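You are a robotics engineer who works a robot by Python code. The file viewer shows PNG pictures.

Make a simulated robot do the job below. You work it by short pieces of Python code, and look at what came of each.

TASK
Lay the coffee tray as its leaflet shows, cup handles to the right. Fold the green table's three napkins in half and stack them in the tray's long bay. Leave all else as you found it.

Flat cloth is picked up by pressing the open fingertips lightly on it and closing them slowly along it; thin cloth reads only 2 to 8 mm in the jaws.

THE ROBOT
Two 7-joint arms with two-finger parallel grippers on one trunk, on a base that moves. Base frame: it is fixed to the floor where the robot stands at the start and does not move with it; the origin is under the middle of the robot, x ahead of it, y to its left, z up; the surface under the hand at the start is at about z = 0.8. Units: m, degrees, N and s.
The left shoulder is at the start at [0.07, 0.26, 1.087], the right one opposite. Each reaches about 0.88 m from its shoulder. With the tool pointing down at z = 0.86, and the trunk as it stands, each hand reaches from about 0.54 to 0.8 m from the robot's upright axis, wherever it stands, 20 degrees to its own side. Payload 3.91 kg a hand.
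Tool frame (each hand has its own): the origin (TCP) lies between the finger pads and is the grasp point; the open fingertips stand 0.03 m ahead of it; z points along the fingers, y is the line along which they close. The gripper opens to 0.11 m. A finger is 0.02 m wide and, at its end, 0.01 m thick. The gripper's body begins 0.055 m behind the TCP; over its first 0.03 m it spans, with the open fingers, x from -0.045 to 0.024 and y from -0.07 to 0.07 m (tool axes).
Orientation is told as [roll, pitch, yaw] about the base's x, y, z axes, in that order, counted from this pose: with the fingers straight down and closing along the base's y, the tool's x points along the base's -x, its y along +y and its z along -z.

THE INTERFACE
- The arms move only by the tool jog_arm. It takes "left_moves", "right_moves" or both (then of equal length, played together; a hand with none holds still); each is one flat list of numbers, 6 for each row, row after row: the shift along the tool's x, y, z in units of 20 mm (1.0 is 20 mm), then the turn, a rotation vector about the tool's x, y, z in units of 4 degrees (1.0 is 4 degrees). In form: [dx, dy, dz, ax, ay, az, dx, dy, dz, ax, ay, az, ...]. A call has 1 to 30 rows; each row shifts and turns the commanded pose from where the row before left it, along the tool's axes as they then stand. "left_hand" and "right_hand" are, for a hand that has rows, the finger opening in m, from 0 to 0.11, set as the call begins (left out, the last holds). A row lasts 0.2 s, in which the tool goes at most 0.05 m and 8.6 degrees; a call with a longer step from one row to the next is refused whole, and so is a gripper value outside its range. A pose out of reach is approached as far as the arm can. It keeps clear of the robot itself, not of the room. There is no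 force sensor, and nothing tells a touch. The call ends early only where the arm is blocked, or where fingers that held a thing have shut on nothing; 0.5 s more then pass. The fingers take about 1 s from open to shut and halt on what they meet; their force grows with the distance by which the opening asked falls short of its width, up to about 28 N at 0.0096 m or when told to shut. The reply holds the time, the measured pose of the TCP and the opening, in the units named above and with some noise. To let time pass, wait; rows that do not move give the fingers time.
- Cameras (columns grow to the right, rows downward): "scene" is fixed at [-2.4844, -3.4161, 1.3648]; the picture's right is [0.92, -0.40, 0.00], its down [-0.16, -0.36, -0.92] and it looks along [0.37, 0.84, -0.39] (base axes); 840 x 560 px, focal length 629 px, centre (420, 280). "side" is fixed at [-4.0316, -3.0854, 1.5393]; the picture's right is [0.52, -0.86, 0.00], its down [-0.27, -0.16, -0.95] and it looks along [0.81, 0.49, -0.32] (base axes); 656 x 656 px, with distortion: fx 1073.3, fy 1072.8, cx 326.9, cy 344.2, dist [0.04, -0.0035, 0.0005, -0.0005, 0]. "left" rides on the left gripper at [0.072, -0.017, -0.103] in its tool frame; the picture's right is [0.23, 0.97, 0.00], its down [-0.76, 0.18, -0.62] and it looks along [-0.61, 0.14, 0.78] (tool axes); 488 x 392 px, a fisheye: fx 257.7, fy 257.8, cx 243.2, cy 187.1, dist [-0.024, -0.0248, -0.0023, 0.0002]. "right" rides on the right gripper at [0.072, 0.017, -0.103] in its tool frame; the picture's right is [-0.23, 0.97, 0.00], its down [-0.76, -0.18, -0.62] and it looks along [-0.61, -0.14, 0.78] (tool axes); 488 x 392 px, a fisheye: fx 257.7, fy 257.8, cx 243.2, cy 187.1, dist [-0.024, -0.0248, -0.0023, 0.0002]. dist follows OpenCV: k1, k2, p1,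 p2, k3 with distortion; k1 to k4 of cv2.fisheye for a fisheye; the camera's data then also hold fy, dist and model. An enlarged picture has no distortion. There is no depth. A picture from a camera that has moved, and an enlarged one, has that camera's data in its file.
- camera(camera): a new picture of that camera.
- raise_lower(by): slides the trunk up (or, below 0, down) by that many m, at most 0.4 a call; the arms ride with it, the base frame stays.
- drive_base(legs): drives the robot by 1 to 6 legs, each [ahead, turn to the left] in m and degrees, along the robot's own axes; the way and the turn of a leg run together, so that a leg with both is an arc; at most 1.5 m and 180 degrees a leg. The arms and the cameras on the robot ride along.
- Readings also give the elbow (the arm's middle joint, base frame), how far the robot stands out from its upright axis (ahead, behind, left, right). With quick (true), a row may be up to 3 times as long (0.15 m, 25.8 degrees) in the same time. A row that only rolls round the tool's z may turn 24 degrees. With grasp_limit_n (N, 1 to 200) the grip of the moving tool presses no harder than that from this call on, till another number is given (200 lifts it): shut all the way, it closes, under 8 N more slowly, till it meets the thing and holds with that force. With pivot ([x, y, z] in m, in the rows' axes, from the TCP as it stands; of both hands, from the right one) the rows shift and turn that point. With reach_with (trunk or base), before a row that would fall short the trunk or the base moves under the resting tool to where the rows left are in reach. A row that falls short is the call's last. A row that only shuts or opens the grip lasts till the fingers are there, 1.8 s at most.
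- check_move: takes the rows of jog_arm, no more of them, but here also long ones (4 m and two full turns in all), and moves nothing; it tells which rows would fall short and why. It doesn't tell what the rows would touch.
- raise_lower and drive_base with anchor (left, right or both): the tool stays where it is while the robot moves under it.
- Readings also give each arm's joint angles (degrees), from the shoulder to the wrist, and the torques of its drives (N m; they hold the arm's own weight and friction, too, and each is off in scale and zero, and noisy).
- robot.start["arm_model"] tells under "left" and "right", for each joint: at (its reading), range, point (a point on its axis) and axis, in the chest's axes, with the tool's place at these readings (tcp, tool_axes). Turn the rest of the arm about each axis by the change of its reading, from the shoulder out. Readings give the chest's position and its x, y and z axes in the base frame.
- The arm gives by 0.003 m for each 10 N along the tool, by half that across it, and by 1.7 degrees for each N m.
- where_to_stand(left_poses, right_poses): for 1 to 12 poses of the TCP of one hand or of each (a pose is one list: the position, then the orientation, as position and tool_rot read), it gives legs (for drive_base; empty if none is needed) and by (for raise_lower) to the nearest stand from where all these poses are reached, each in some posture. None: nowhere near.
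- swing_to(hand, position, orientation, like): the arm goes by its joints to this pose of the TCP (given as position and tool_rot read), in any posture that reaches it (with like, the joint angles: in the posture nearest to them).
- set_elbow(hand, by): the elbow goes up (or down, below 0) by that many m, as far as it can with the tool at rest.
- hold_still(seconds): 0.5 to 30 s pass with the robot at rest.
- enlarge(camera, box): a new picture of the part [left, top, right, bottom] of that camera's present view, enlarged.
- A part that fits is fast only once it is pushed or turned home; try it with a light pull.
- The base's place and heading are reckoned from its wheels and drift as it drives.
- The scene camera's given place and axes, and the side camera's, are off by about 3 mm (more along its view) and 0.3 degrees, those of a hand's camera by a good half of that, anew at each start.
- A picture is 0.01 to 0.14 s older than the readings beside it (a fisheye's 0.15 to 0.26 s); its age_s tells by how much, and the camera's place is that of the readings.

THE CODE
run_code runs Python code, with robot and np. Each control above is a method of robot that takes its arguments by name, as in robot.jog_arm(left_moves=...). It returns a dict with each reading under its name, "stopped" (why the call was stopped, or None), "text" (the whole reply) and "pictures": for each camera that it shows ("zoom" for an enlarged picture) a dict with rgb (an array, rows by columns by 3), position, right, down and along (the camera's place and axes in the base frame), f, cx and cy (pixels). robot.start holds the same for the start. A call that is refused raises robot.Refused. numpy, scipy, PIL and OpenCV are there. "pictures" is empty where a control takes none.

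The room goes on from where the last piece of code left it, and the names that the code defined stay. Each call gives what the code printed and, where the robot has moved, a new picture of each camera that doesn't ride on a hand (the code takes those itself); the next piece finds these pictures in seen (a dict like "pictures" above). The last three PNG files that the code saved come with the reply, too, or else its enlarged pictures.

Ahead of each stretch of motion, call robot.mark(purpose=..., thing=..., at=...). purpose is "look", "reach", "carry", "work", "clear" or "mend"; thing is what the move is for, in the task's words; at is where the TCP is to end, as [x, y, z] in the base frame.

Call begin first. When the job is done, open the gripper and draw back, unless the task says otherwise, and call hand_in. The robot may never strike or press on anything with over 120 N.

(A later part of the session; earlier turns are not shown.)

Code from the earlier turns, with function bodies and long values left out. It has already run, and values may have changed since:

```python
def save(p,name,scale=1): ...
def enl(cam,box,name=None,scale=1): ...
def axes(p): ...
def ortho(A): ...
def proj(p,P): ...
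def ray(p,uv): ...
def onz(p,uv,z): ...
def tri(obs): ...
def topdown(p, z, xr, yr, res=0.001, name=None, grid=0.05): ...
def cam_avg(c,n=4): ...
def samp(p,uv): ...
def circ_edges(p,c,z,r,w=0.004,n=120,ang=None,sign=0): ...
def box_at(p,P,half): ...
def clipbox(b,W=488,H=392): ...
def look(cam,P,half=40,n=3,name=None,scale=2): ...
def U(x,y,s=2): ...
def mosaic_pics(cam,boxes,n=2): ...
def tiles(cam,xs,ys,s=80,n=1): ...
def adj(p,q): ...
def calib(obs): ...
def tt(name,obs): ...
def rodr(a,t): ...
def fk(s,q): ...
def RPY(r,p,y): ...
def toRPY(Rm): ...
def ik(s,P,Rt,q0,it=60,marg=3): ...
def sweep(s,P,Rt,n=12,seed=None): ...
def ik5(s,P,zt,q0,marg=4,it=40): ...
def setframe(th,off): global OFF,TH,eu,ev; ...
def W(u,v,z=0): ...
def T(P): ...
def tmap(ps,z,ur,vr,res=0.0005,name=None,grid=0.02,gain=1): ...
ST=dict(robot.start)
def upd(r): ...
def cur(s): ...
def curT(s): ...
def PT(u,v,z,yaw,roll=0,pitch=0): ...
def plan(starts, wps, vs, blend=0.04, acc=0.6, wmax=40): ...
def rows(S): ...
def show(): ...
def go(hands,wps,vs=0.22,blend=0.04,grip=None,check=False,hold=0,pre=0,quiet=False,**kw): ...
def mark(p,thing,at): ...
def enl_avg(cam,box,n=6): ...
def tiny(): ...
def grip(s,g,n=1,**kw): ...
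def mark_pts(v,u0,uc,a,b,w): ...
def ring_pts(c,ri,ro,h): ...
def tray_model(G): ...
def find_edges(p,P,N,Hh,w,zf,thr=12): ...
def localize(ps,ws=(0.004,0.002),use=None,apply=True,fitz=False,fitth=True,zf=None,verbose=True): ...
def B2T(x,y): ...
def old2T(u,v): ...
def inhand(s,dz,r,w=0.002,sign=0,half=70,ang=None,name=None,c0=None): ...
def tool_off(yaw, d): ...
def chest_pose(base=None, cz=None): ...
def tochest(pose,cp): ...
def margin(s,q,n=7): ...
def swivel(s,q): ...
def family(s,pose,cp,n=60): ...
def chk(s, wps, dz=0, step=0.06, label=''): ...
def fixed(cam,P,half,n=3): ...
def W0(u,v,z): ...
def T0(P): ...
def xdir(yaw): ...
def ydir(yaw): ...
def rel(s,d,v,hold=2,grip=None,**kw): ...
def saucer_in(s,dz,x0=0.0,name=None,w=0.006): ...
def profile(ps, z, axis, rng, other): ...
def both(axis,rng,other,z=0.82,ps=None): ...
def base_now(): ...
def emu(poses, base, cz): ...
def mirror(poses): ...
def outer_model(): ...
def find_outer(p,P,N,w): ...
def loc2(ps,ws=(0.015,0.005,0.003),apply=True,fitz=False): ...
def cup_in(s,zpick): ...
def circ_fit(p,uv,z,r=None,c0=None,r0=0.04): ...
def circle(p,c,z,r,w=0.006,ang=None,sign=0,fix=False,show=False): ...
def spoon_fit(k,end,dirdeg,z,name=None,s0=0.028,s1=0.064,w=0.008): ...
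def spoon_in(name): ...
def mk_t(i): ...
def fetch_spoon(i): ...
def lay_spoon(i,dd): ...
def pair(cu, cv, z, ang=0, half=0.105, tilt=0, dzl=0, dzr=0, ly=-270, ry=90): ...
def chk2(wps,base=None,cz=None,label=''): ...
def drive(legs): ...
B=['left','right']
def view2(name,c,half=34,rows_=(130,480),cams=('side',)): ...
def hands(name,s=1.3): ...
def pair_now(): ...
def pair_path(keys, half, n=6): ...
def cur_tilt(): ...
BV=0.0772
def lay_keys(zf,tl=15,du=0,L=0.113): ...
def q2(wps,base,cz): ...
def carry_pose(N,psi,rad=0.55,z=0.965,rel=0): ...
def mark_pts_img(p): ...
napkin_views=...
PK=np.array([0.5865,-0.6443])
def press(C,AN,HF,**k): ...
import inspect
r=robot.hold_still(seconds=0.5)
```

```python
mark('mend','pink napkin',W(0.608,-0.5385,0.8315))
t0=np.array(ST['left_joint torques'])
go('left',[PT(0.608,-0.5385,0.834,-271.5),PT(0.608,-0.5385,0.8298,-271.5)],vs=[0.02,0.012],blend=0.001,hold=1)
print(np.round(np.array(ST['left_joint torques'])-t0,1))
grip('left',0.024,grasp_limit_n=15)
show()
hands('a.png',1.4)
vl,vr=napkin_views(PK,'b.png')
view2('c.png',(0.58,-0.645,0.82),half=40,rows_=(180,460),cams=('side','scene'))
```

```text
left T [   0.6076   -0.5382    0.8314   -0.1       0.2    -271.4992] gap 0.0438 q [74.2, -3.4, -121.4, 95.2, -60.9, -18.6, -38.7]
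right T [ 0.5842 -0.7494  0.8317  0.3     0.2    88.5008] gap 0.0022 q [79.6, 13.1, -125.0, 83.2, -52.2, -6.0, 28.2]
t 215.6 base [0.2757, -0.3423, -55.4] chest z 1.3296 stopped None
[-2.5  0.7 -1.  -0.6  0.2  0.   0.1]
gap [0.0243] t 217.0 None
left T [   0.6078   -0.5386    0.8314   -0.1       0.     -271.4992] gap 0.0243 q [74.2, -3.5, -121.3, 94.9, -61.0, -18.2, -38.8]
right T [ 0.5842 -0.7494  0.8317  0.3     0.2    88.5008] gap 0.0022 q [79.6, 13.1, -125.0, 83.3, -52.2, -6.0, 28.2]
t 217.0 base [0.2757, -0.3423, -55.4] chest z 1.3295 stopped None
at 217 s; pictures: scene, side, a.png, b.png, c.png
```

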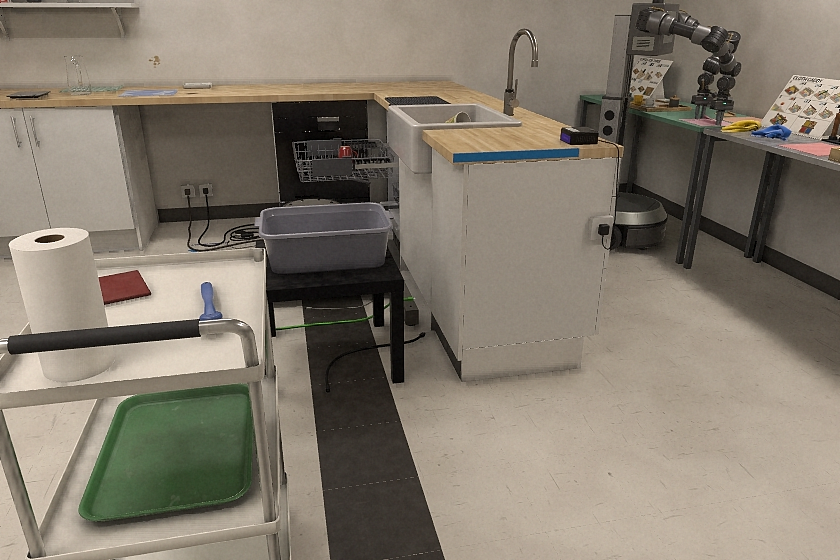

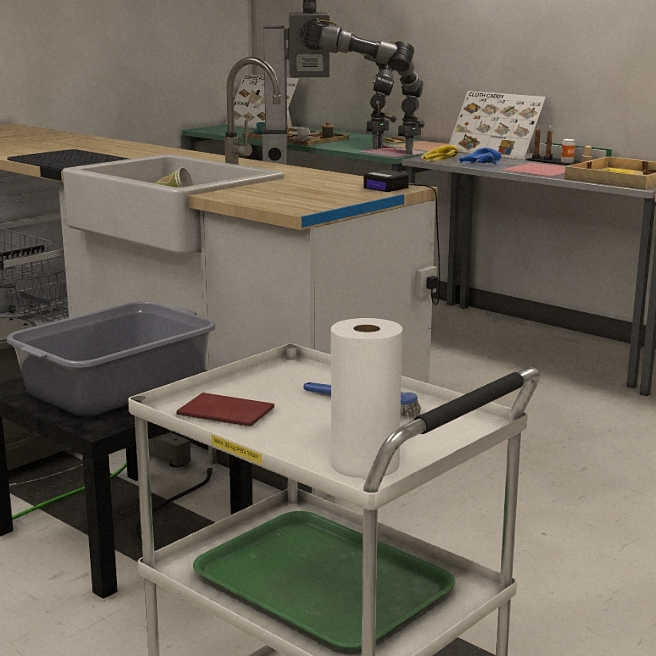

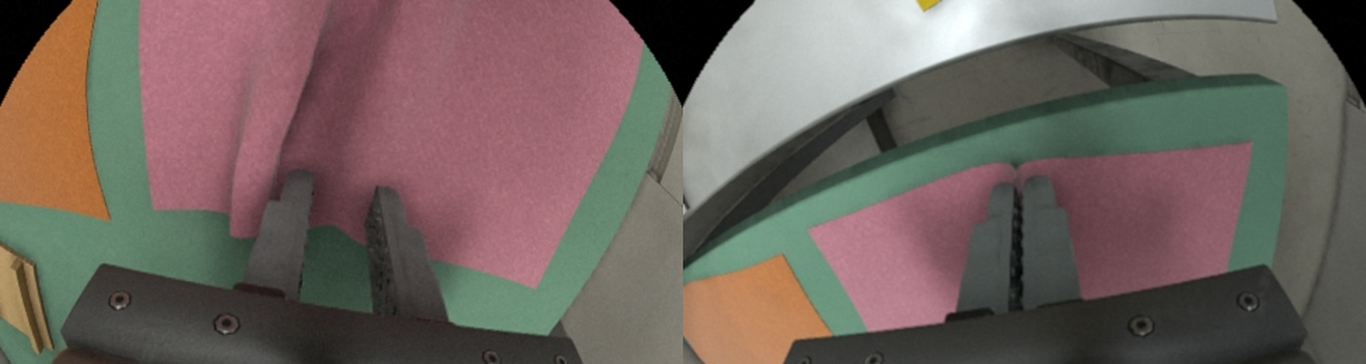

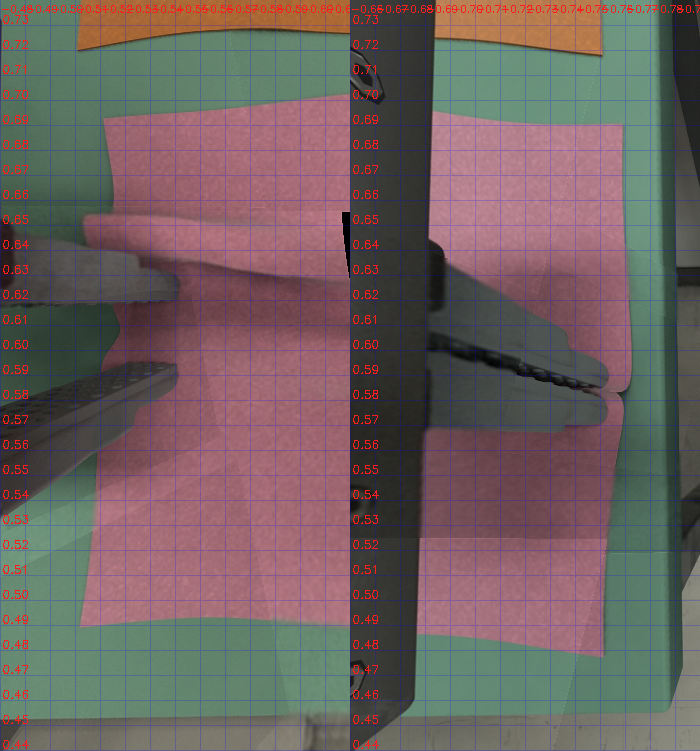

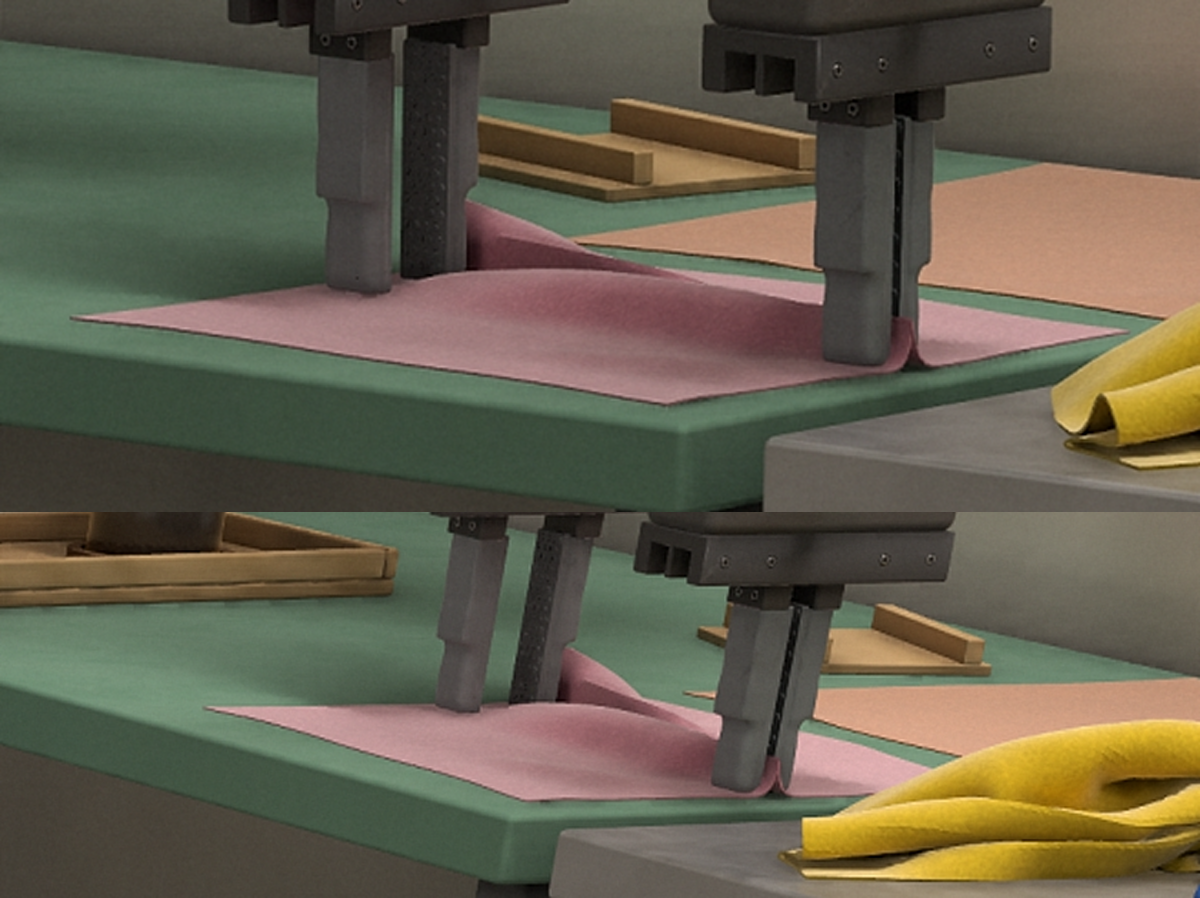

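```python
z=look('left',W(0.608,-0.535,0.803),45,n=3,name='a.png',scale=2)
view2('c.png',(0.608,-0.54,0.815),half=14,rows_=(200,460),cams=('side','scene'))
```

```text
at 217 s; pictures: a.png, c.png
```

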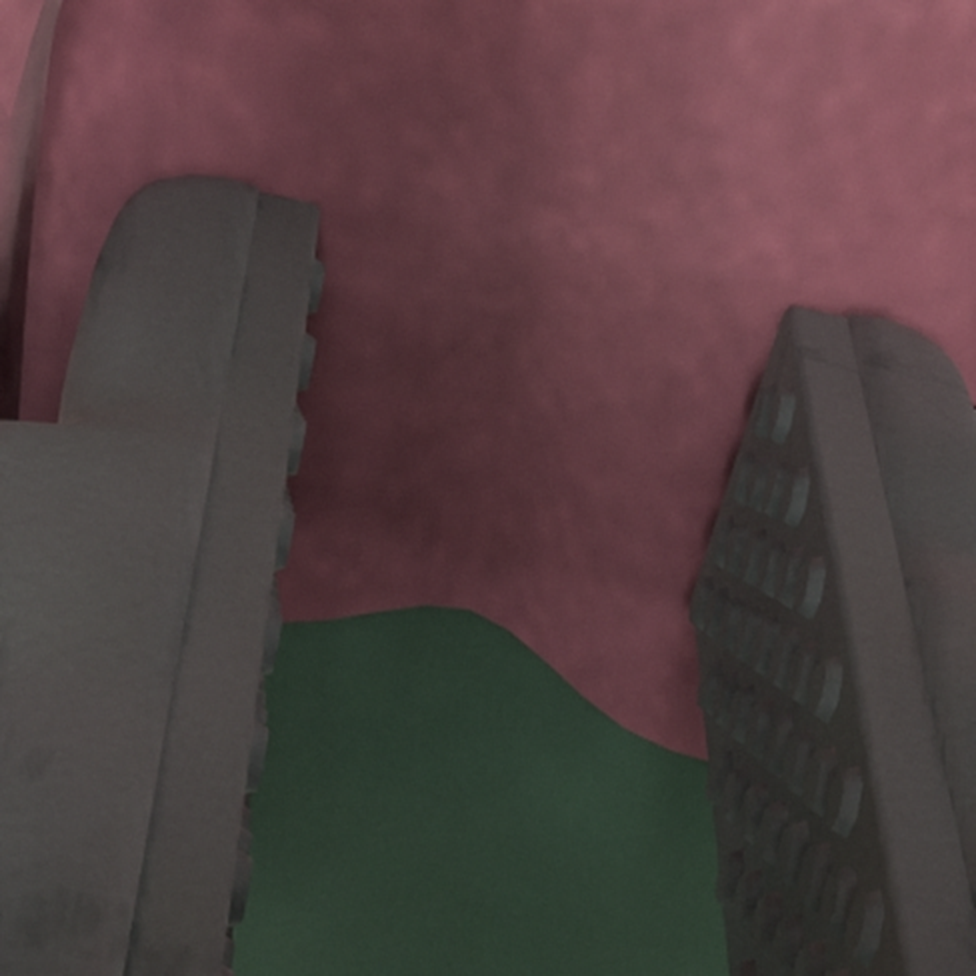

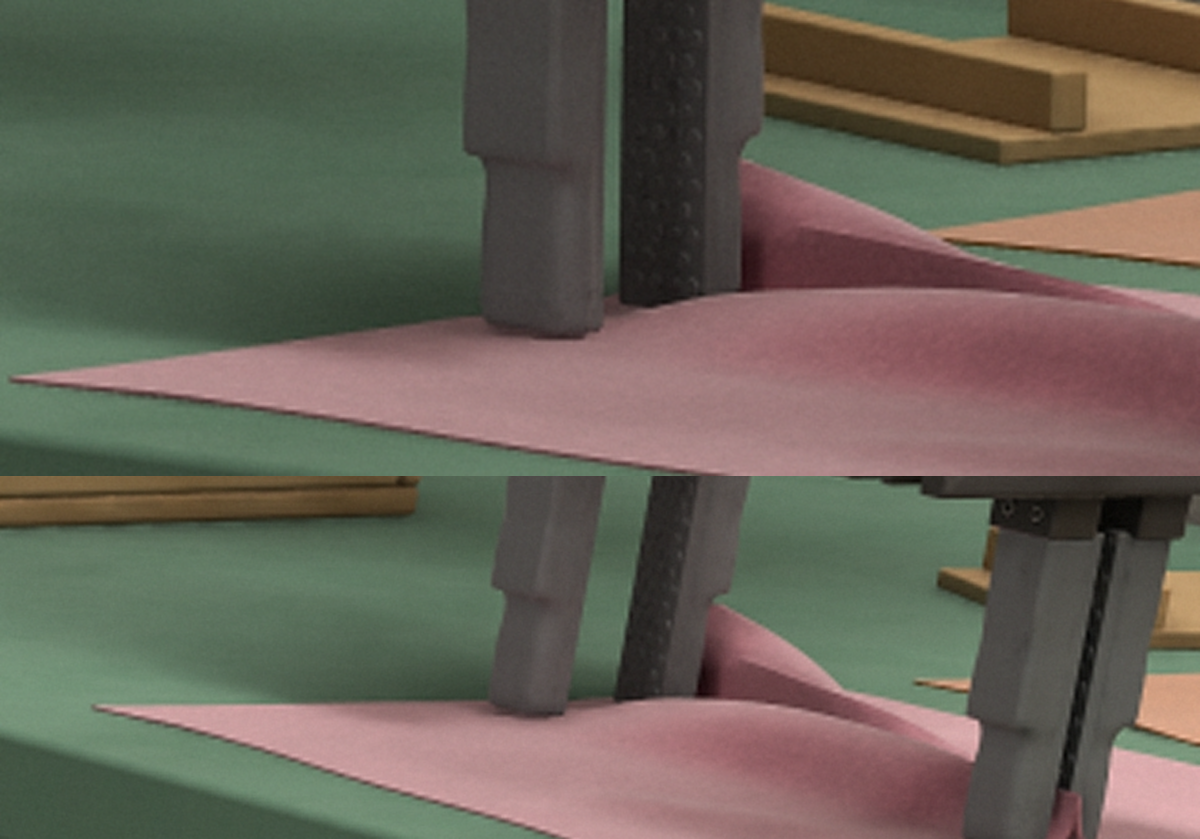

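```python
grip('left',0.0)
show()
hands('a.png',1.4)
vl,vr=napkin_views(PK,'b.png')
view2('c.png',(0.58,-0.645,0.82),half=40,rows_=(180,460),cams=('side','scene'))
```

```text
gap [0.0019] t 219.1 None
left T [   0.6074   -0.5383    0.8315    0.        0.1    -271.4992] gap 0.0019 q [74.2, -3.4, -121.3, 95.1, -60.9, -18.3, -38.8]
right T [ 0.5842 -0.7494  0.8317  0.2     0.2    88.5008] gap 0.0022 q [79.6, 13.1, -125.0, 83.3, -52.2, -6.0, 28.2]
t 219.1 base [0.2757, -0.3423, -55.4] chest z 1.3295 stopped None
at 219 s; pictures: scene, side, a.png, b.png, c.png
```

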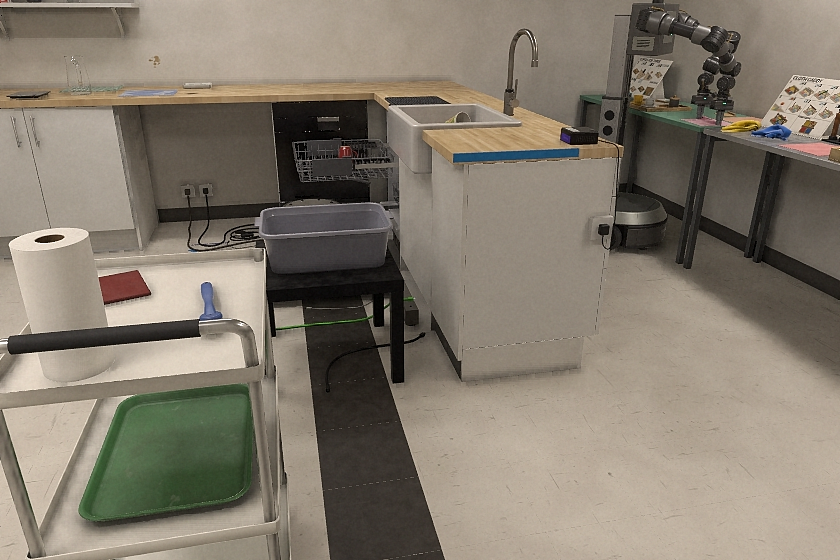

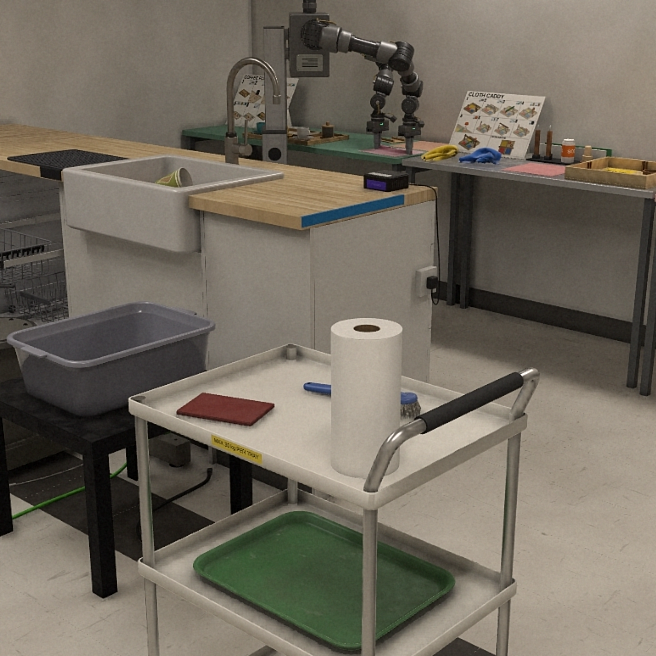

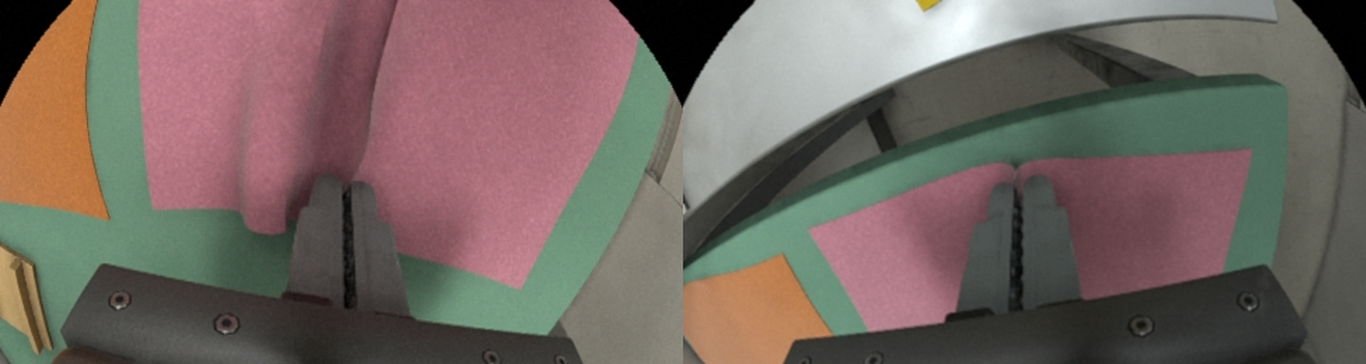

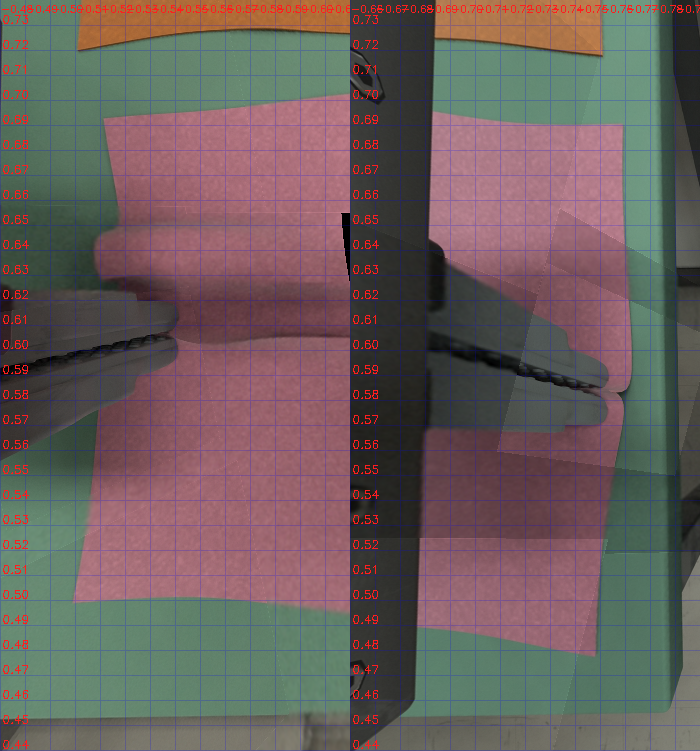

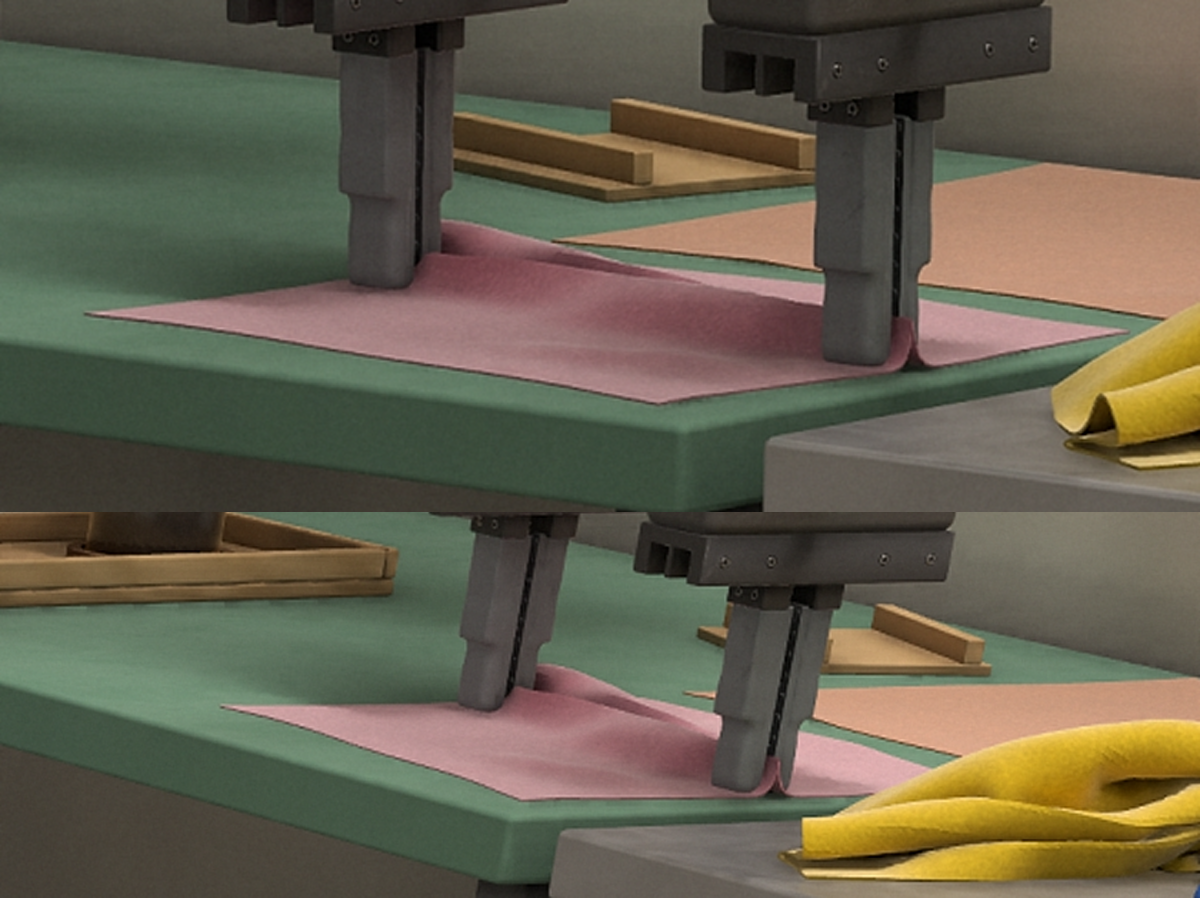

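```python
view2('b.png',(0.608,-0.54,0.815),half=14,rows_=(200,460),cams=('side','scene'))
print(pair_now())
N=np.array(base_now()[:2]); print(base_now())
HF=0.1052
mark('carry','pink napkin',W(0.69,BV,0.86))
w=[np.r_[PT(0.603,-0.5388,0.850,-271.5),PT(0.587,-0.7492,0.850,88.5)],pair(0.592,-0.644,0.86,-1.5,HF)]
go(B,w,check=True)
go(B,w,vs=[0.04,0.06],blend=0.01,hold=1)
hands('a.png',1.4)
view2('c.png',(0.58,-0.645,0.84),half=40,rows_=(150,460),cams=('side','scene'))
```

```text
[ 0.5957 -0.644   0.8016 -6.2872  0.1062]
(np.float64(0.33440483278541416), np.float64(-0.2895804988988757), np.float64(-44.57470415777428))
4 rows: every row is in reach
left T [   0.595    -0.5393    0.8885    0.        0.     -271.5992] gap 0.0019 q [80.8, -4.7, -118.0, 103.7, -65.4, -15.2, -29.6]
right T [ 0.5888 -0.75    0.888  -0.1     0.1    88.6008] gap 0.0022 q [85.7, 15.2, -122.1, 90.8, -56.8, -4.8, 32.3]
t 221.1 base [0.2757, -0.3423, -55.4] chest z 1.329 stopped None
at 221 s; pictures: scene, side, b.png, a.png, c.png
```

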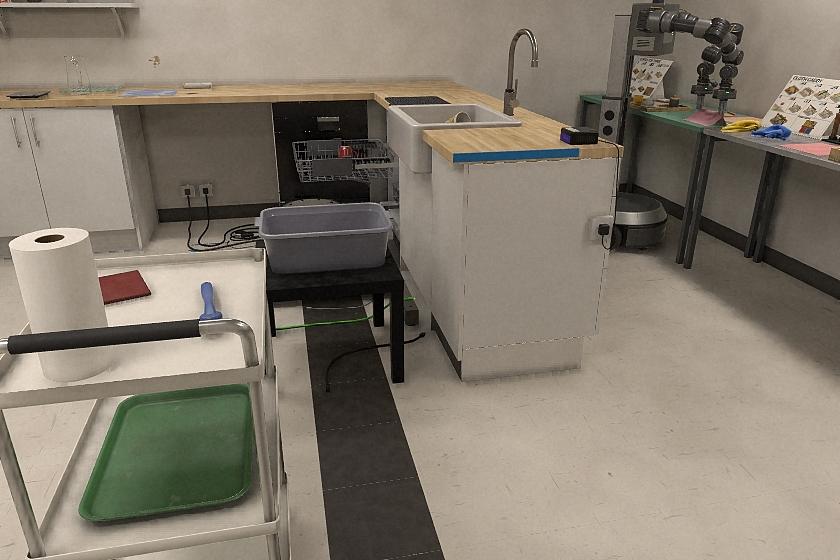

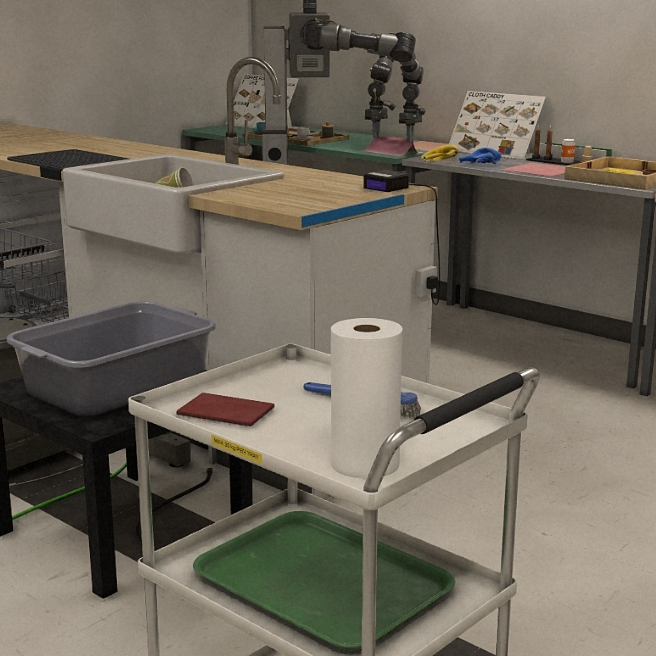

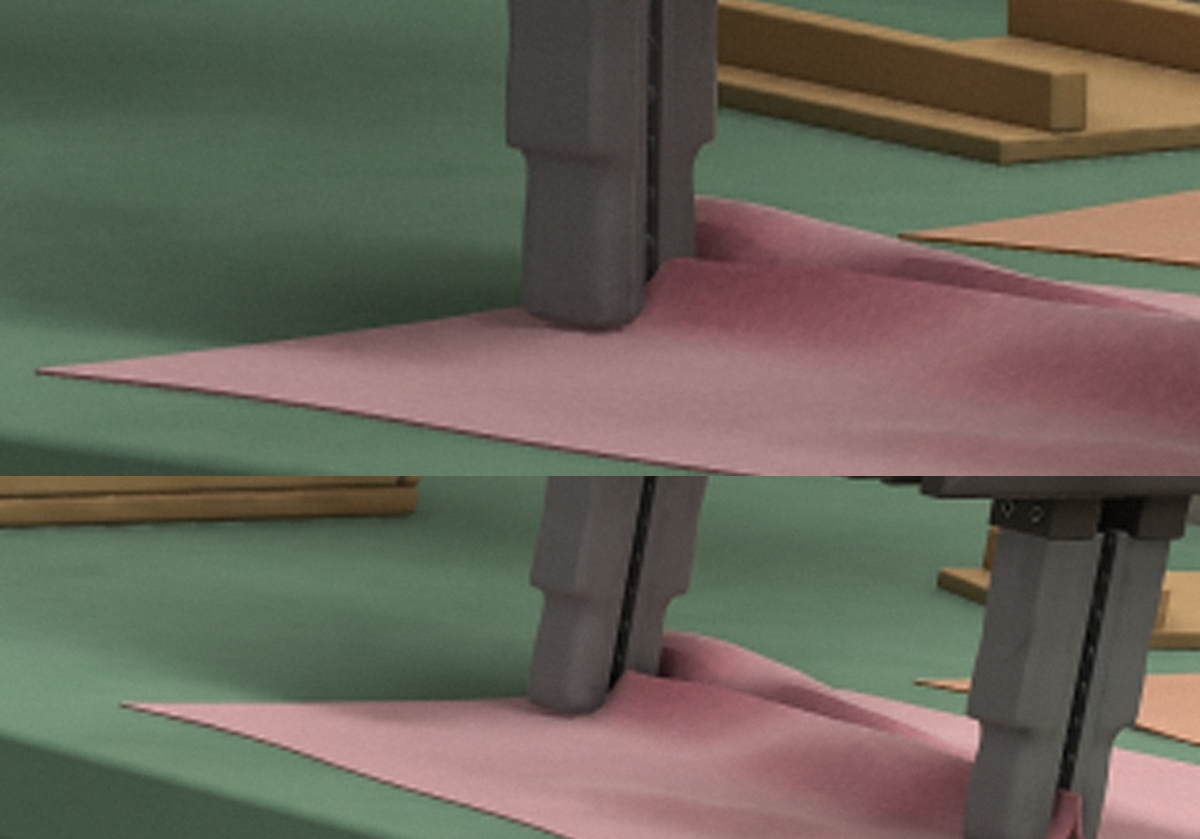

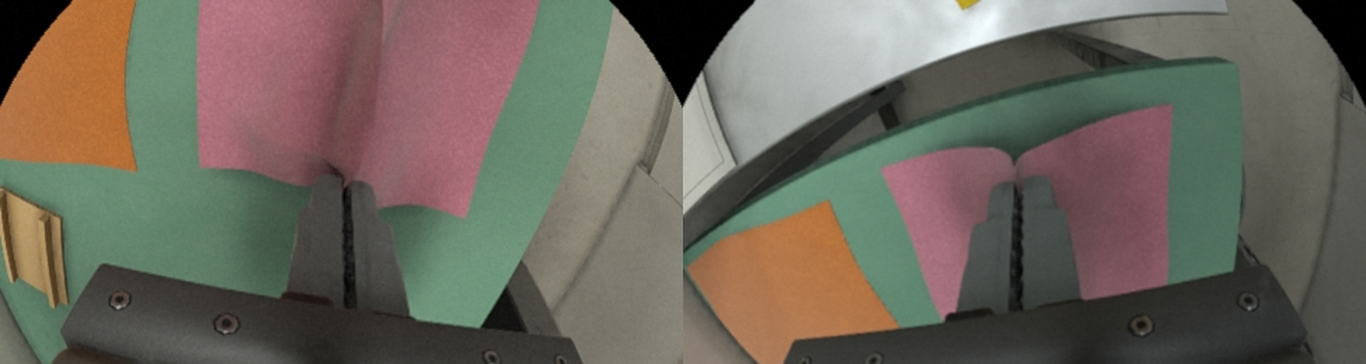

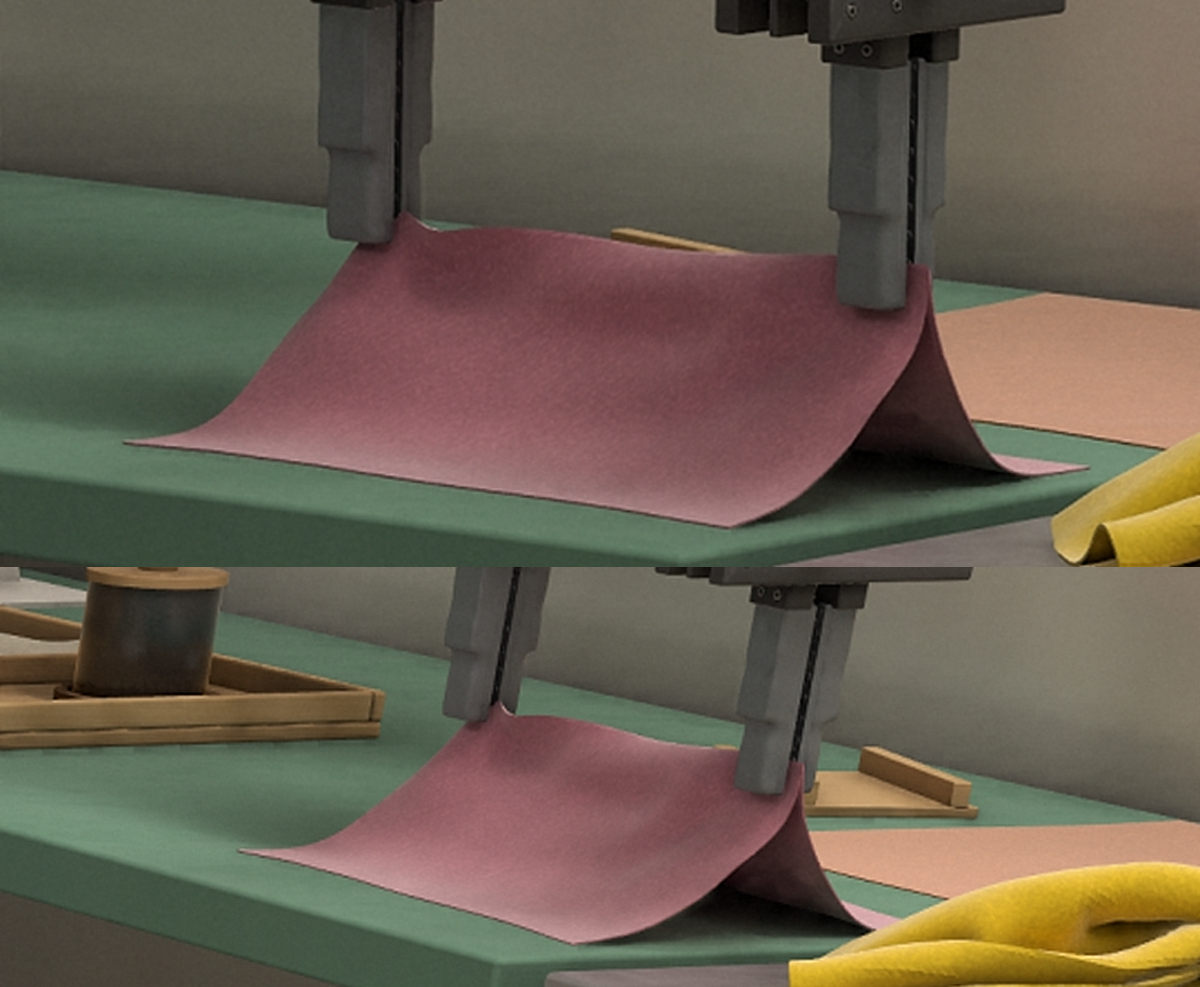

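```python
psi=base_now()[2]; a=np.radians(psi-2)
cp=(N[0]+0.475*np.cos(a),N[1]+0.475*np.sin(a))
keys=[(0.594,-0.644,0.93,-1.5,0),(cp[0],cp[1],1.04,psi+14,0)]
w=pair_path(keys,HF); print(len(w),cp)
r=go(B,w,check=True)
if 'every row' in r['text']:
    go(B,w,vs=[0.08]+[0.12]*(len(w)-1),blend=0.02,hold=3)
    p=pair_now(); print(p)
    view2('c.png',(p[0],p[1],0.98),half=40,rows_=(130,520),cams=('side','scene'))
```

```text
5 (np.float64(0.6609237389234857), np.float64(-0.6345593445320497))
8 rows: every row is in reach
left T [   0.7149   -0.5434    1.0699    0.1      -0.2    -300.0992] gap 0.0016 q [106.3, 11.0, -112.0, 113.1, -66.8, 7.7, -65.0]
right T [ 0.6076 -0.7253  1.0707  0.1    -0.3    59.4008] gap 0.0022 q [104.8, 15.6, -112.1, 104.0, -68.9, 9.8, 73.4]
t 224.5 base [0.2757, -0.3423, -55.4] chest z 1.3295 stopped None
[  0.6613  -0.6342   1.0403 -30.5329   0.1056]
at 225 s; pictures: scene, side, c.png
```

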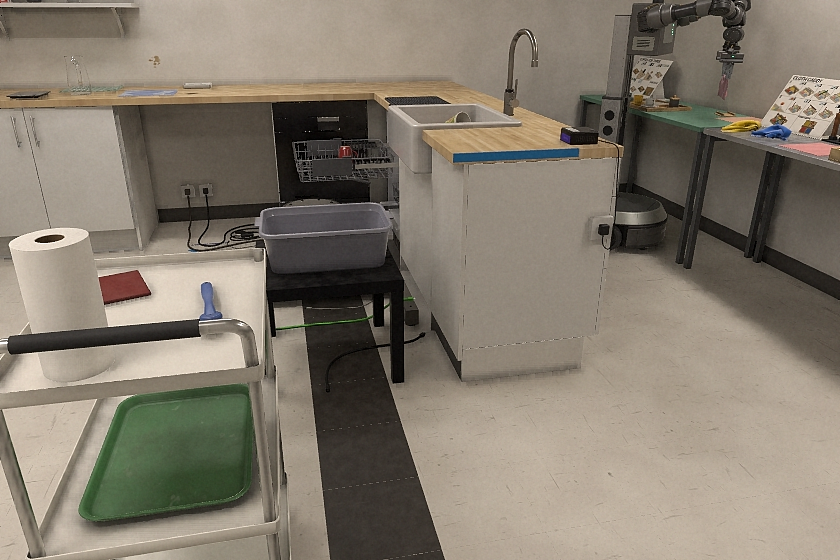

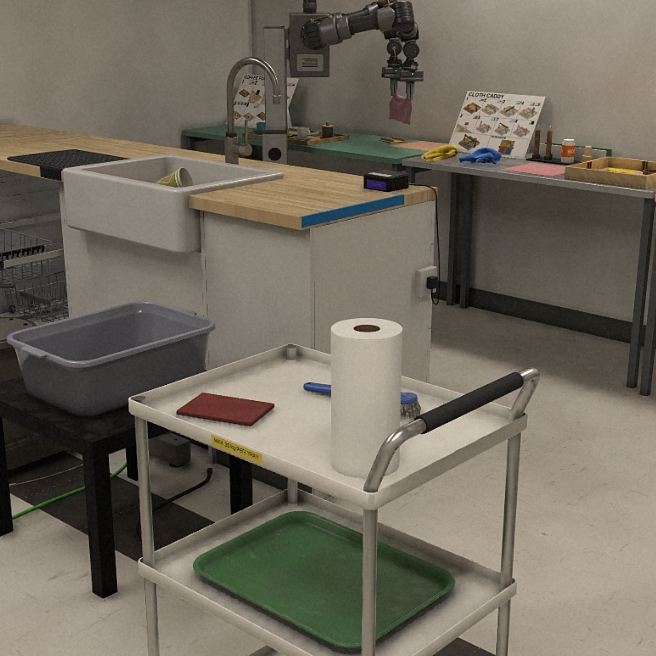

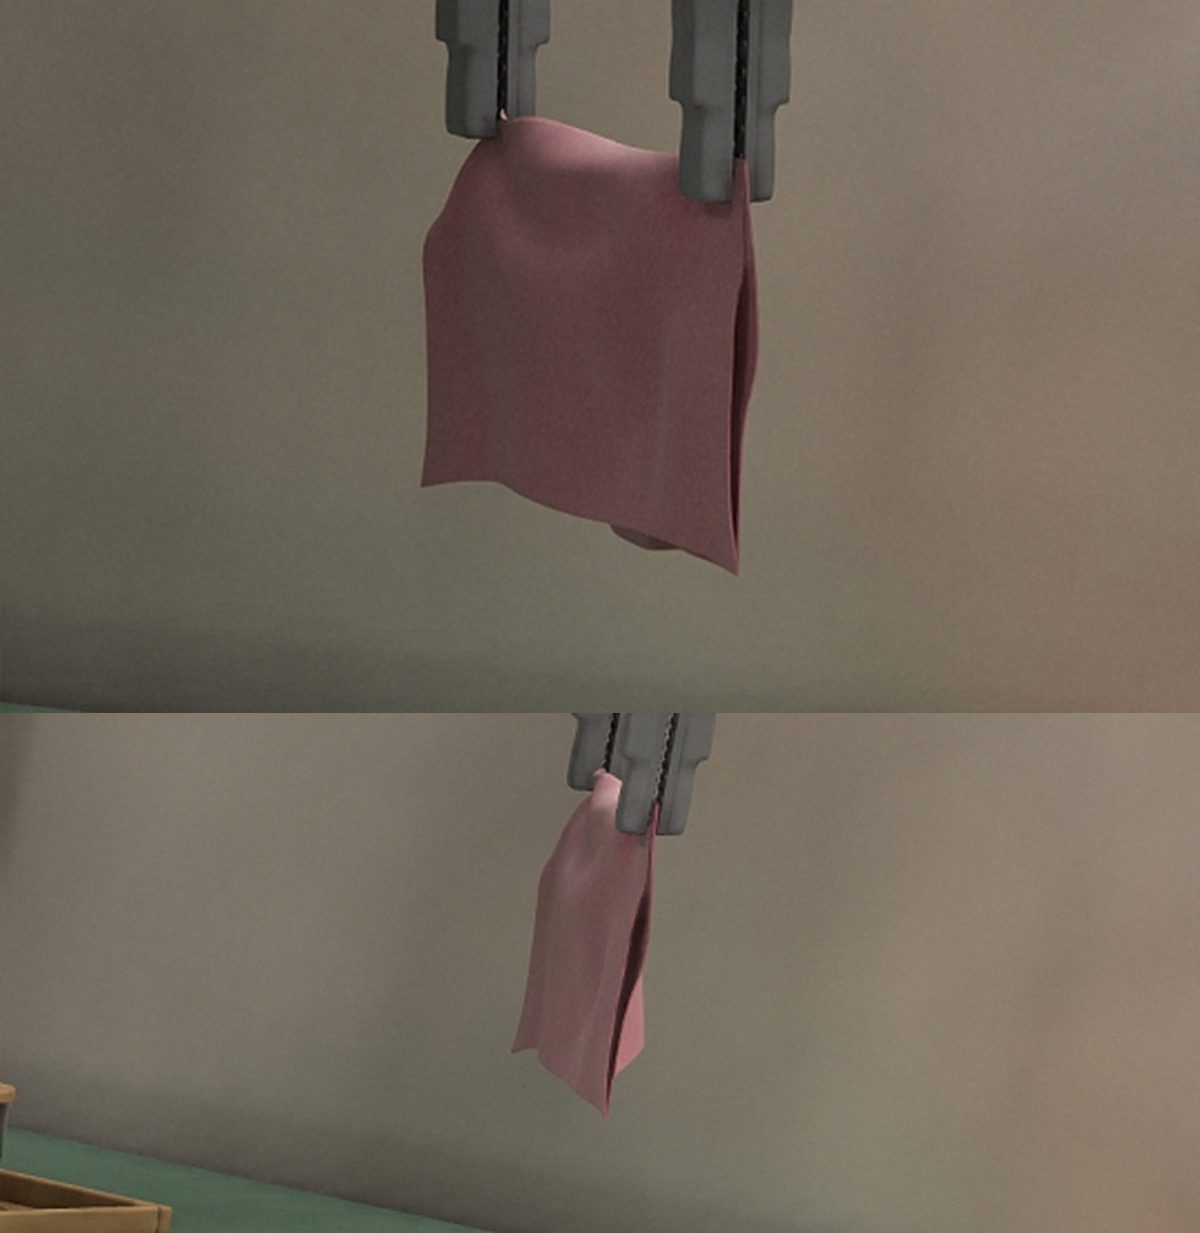

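```python
l=curT('left')
view2('c.png',(l[0],l[1],1.04),half=10,rows_=(150,500),cams=('side','scene'))
hands('a.png',1.4)
z=look('left',W(l[0],l[1],1.04),45,n=3,name='b.png',scale=1.5)
```

```text
at 225 s; pictures: c.png, a.png, b.png
```

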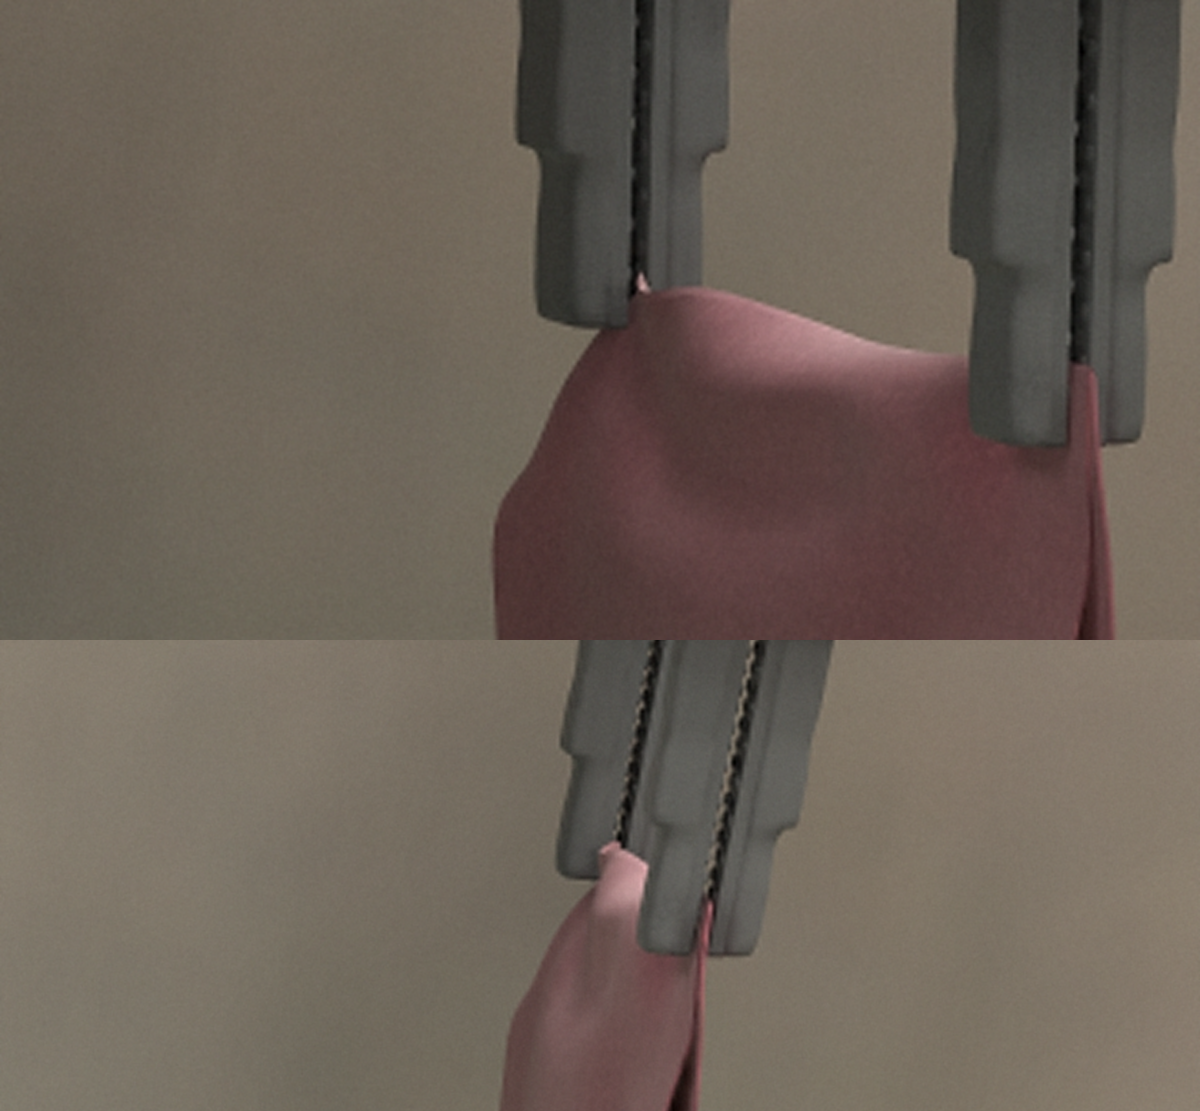

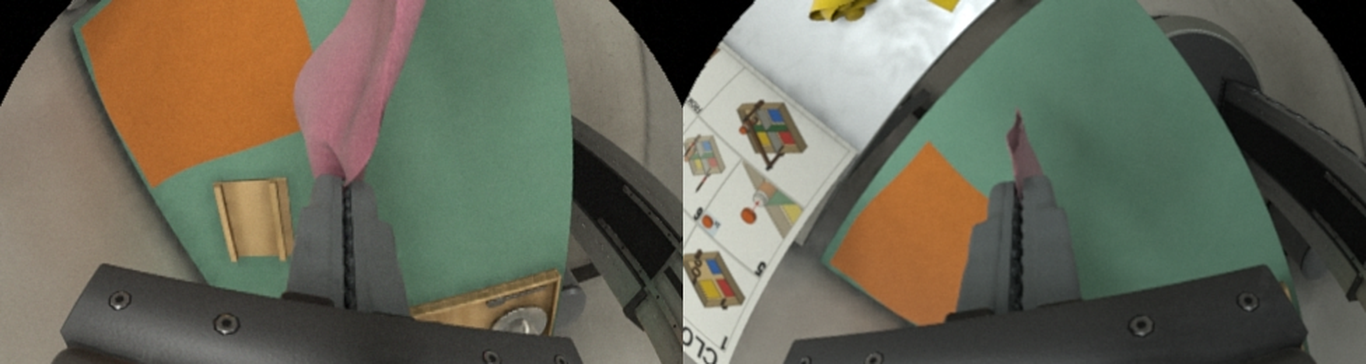

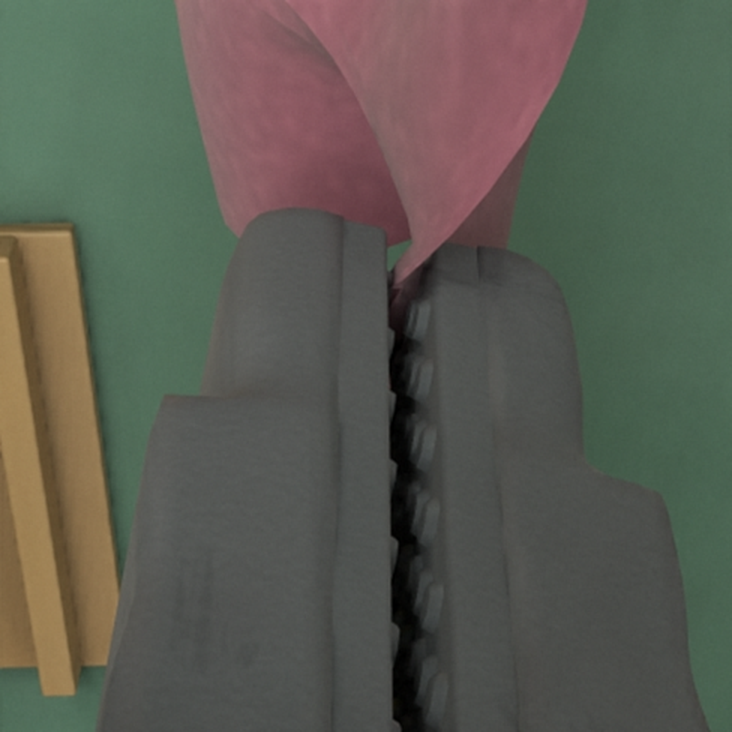

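```python
mark('carry','pink napkin',W(0.69,BV,0.86))
r=drive([[0,74]])
show(); print(base_now(),pair_now())
p=pair_now()
view2('c.png',(p[0],p[1],0.98),half=40,rows_=(130,520),cams=('side','scene'))
hands('a.png',1.4)
```

```text
left T [   0.6851    0.0021    1.0695    0.1      -0.3    -226.3992] gap 0.0016 q [106.2, 10.9, -112.0, 113.0, -66.8, 7.7, -65.0]
right T [  0.8293  -0.1509   1.0698   0.       0.     133.1008] gap 0.0022 q [104.8, 15.3, -112.2, 104.0, -69.1, 9.5, 73.6]
t 229.0 base [0.2753, -0.3467, 18.3] chest z 1.3295 stopped None
(np.float64(0.33539679509052633), np.float64(-0.2905110959036187), np.float64(29.114352114343347)) [ 0.7571 -0.0744  1.0397 43.3262  0.1052]
at 230 s; pictures: scene, side, c.png, a.png
```

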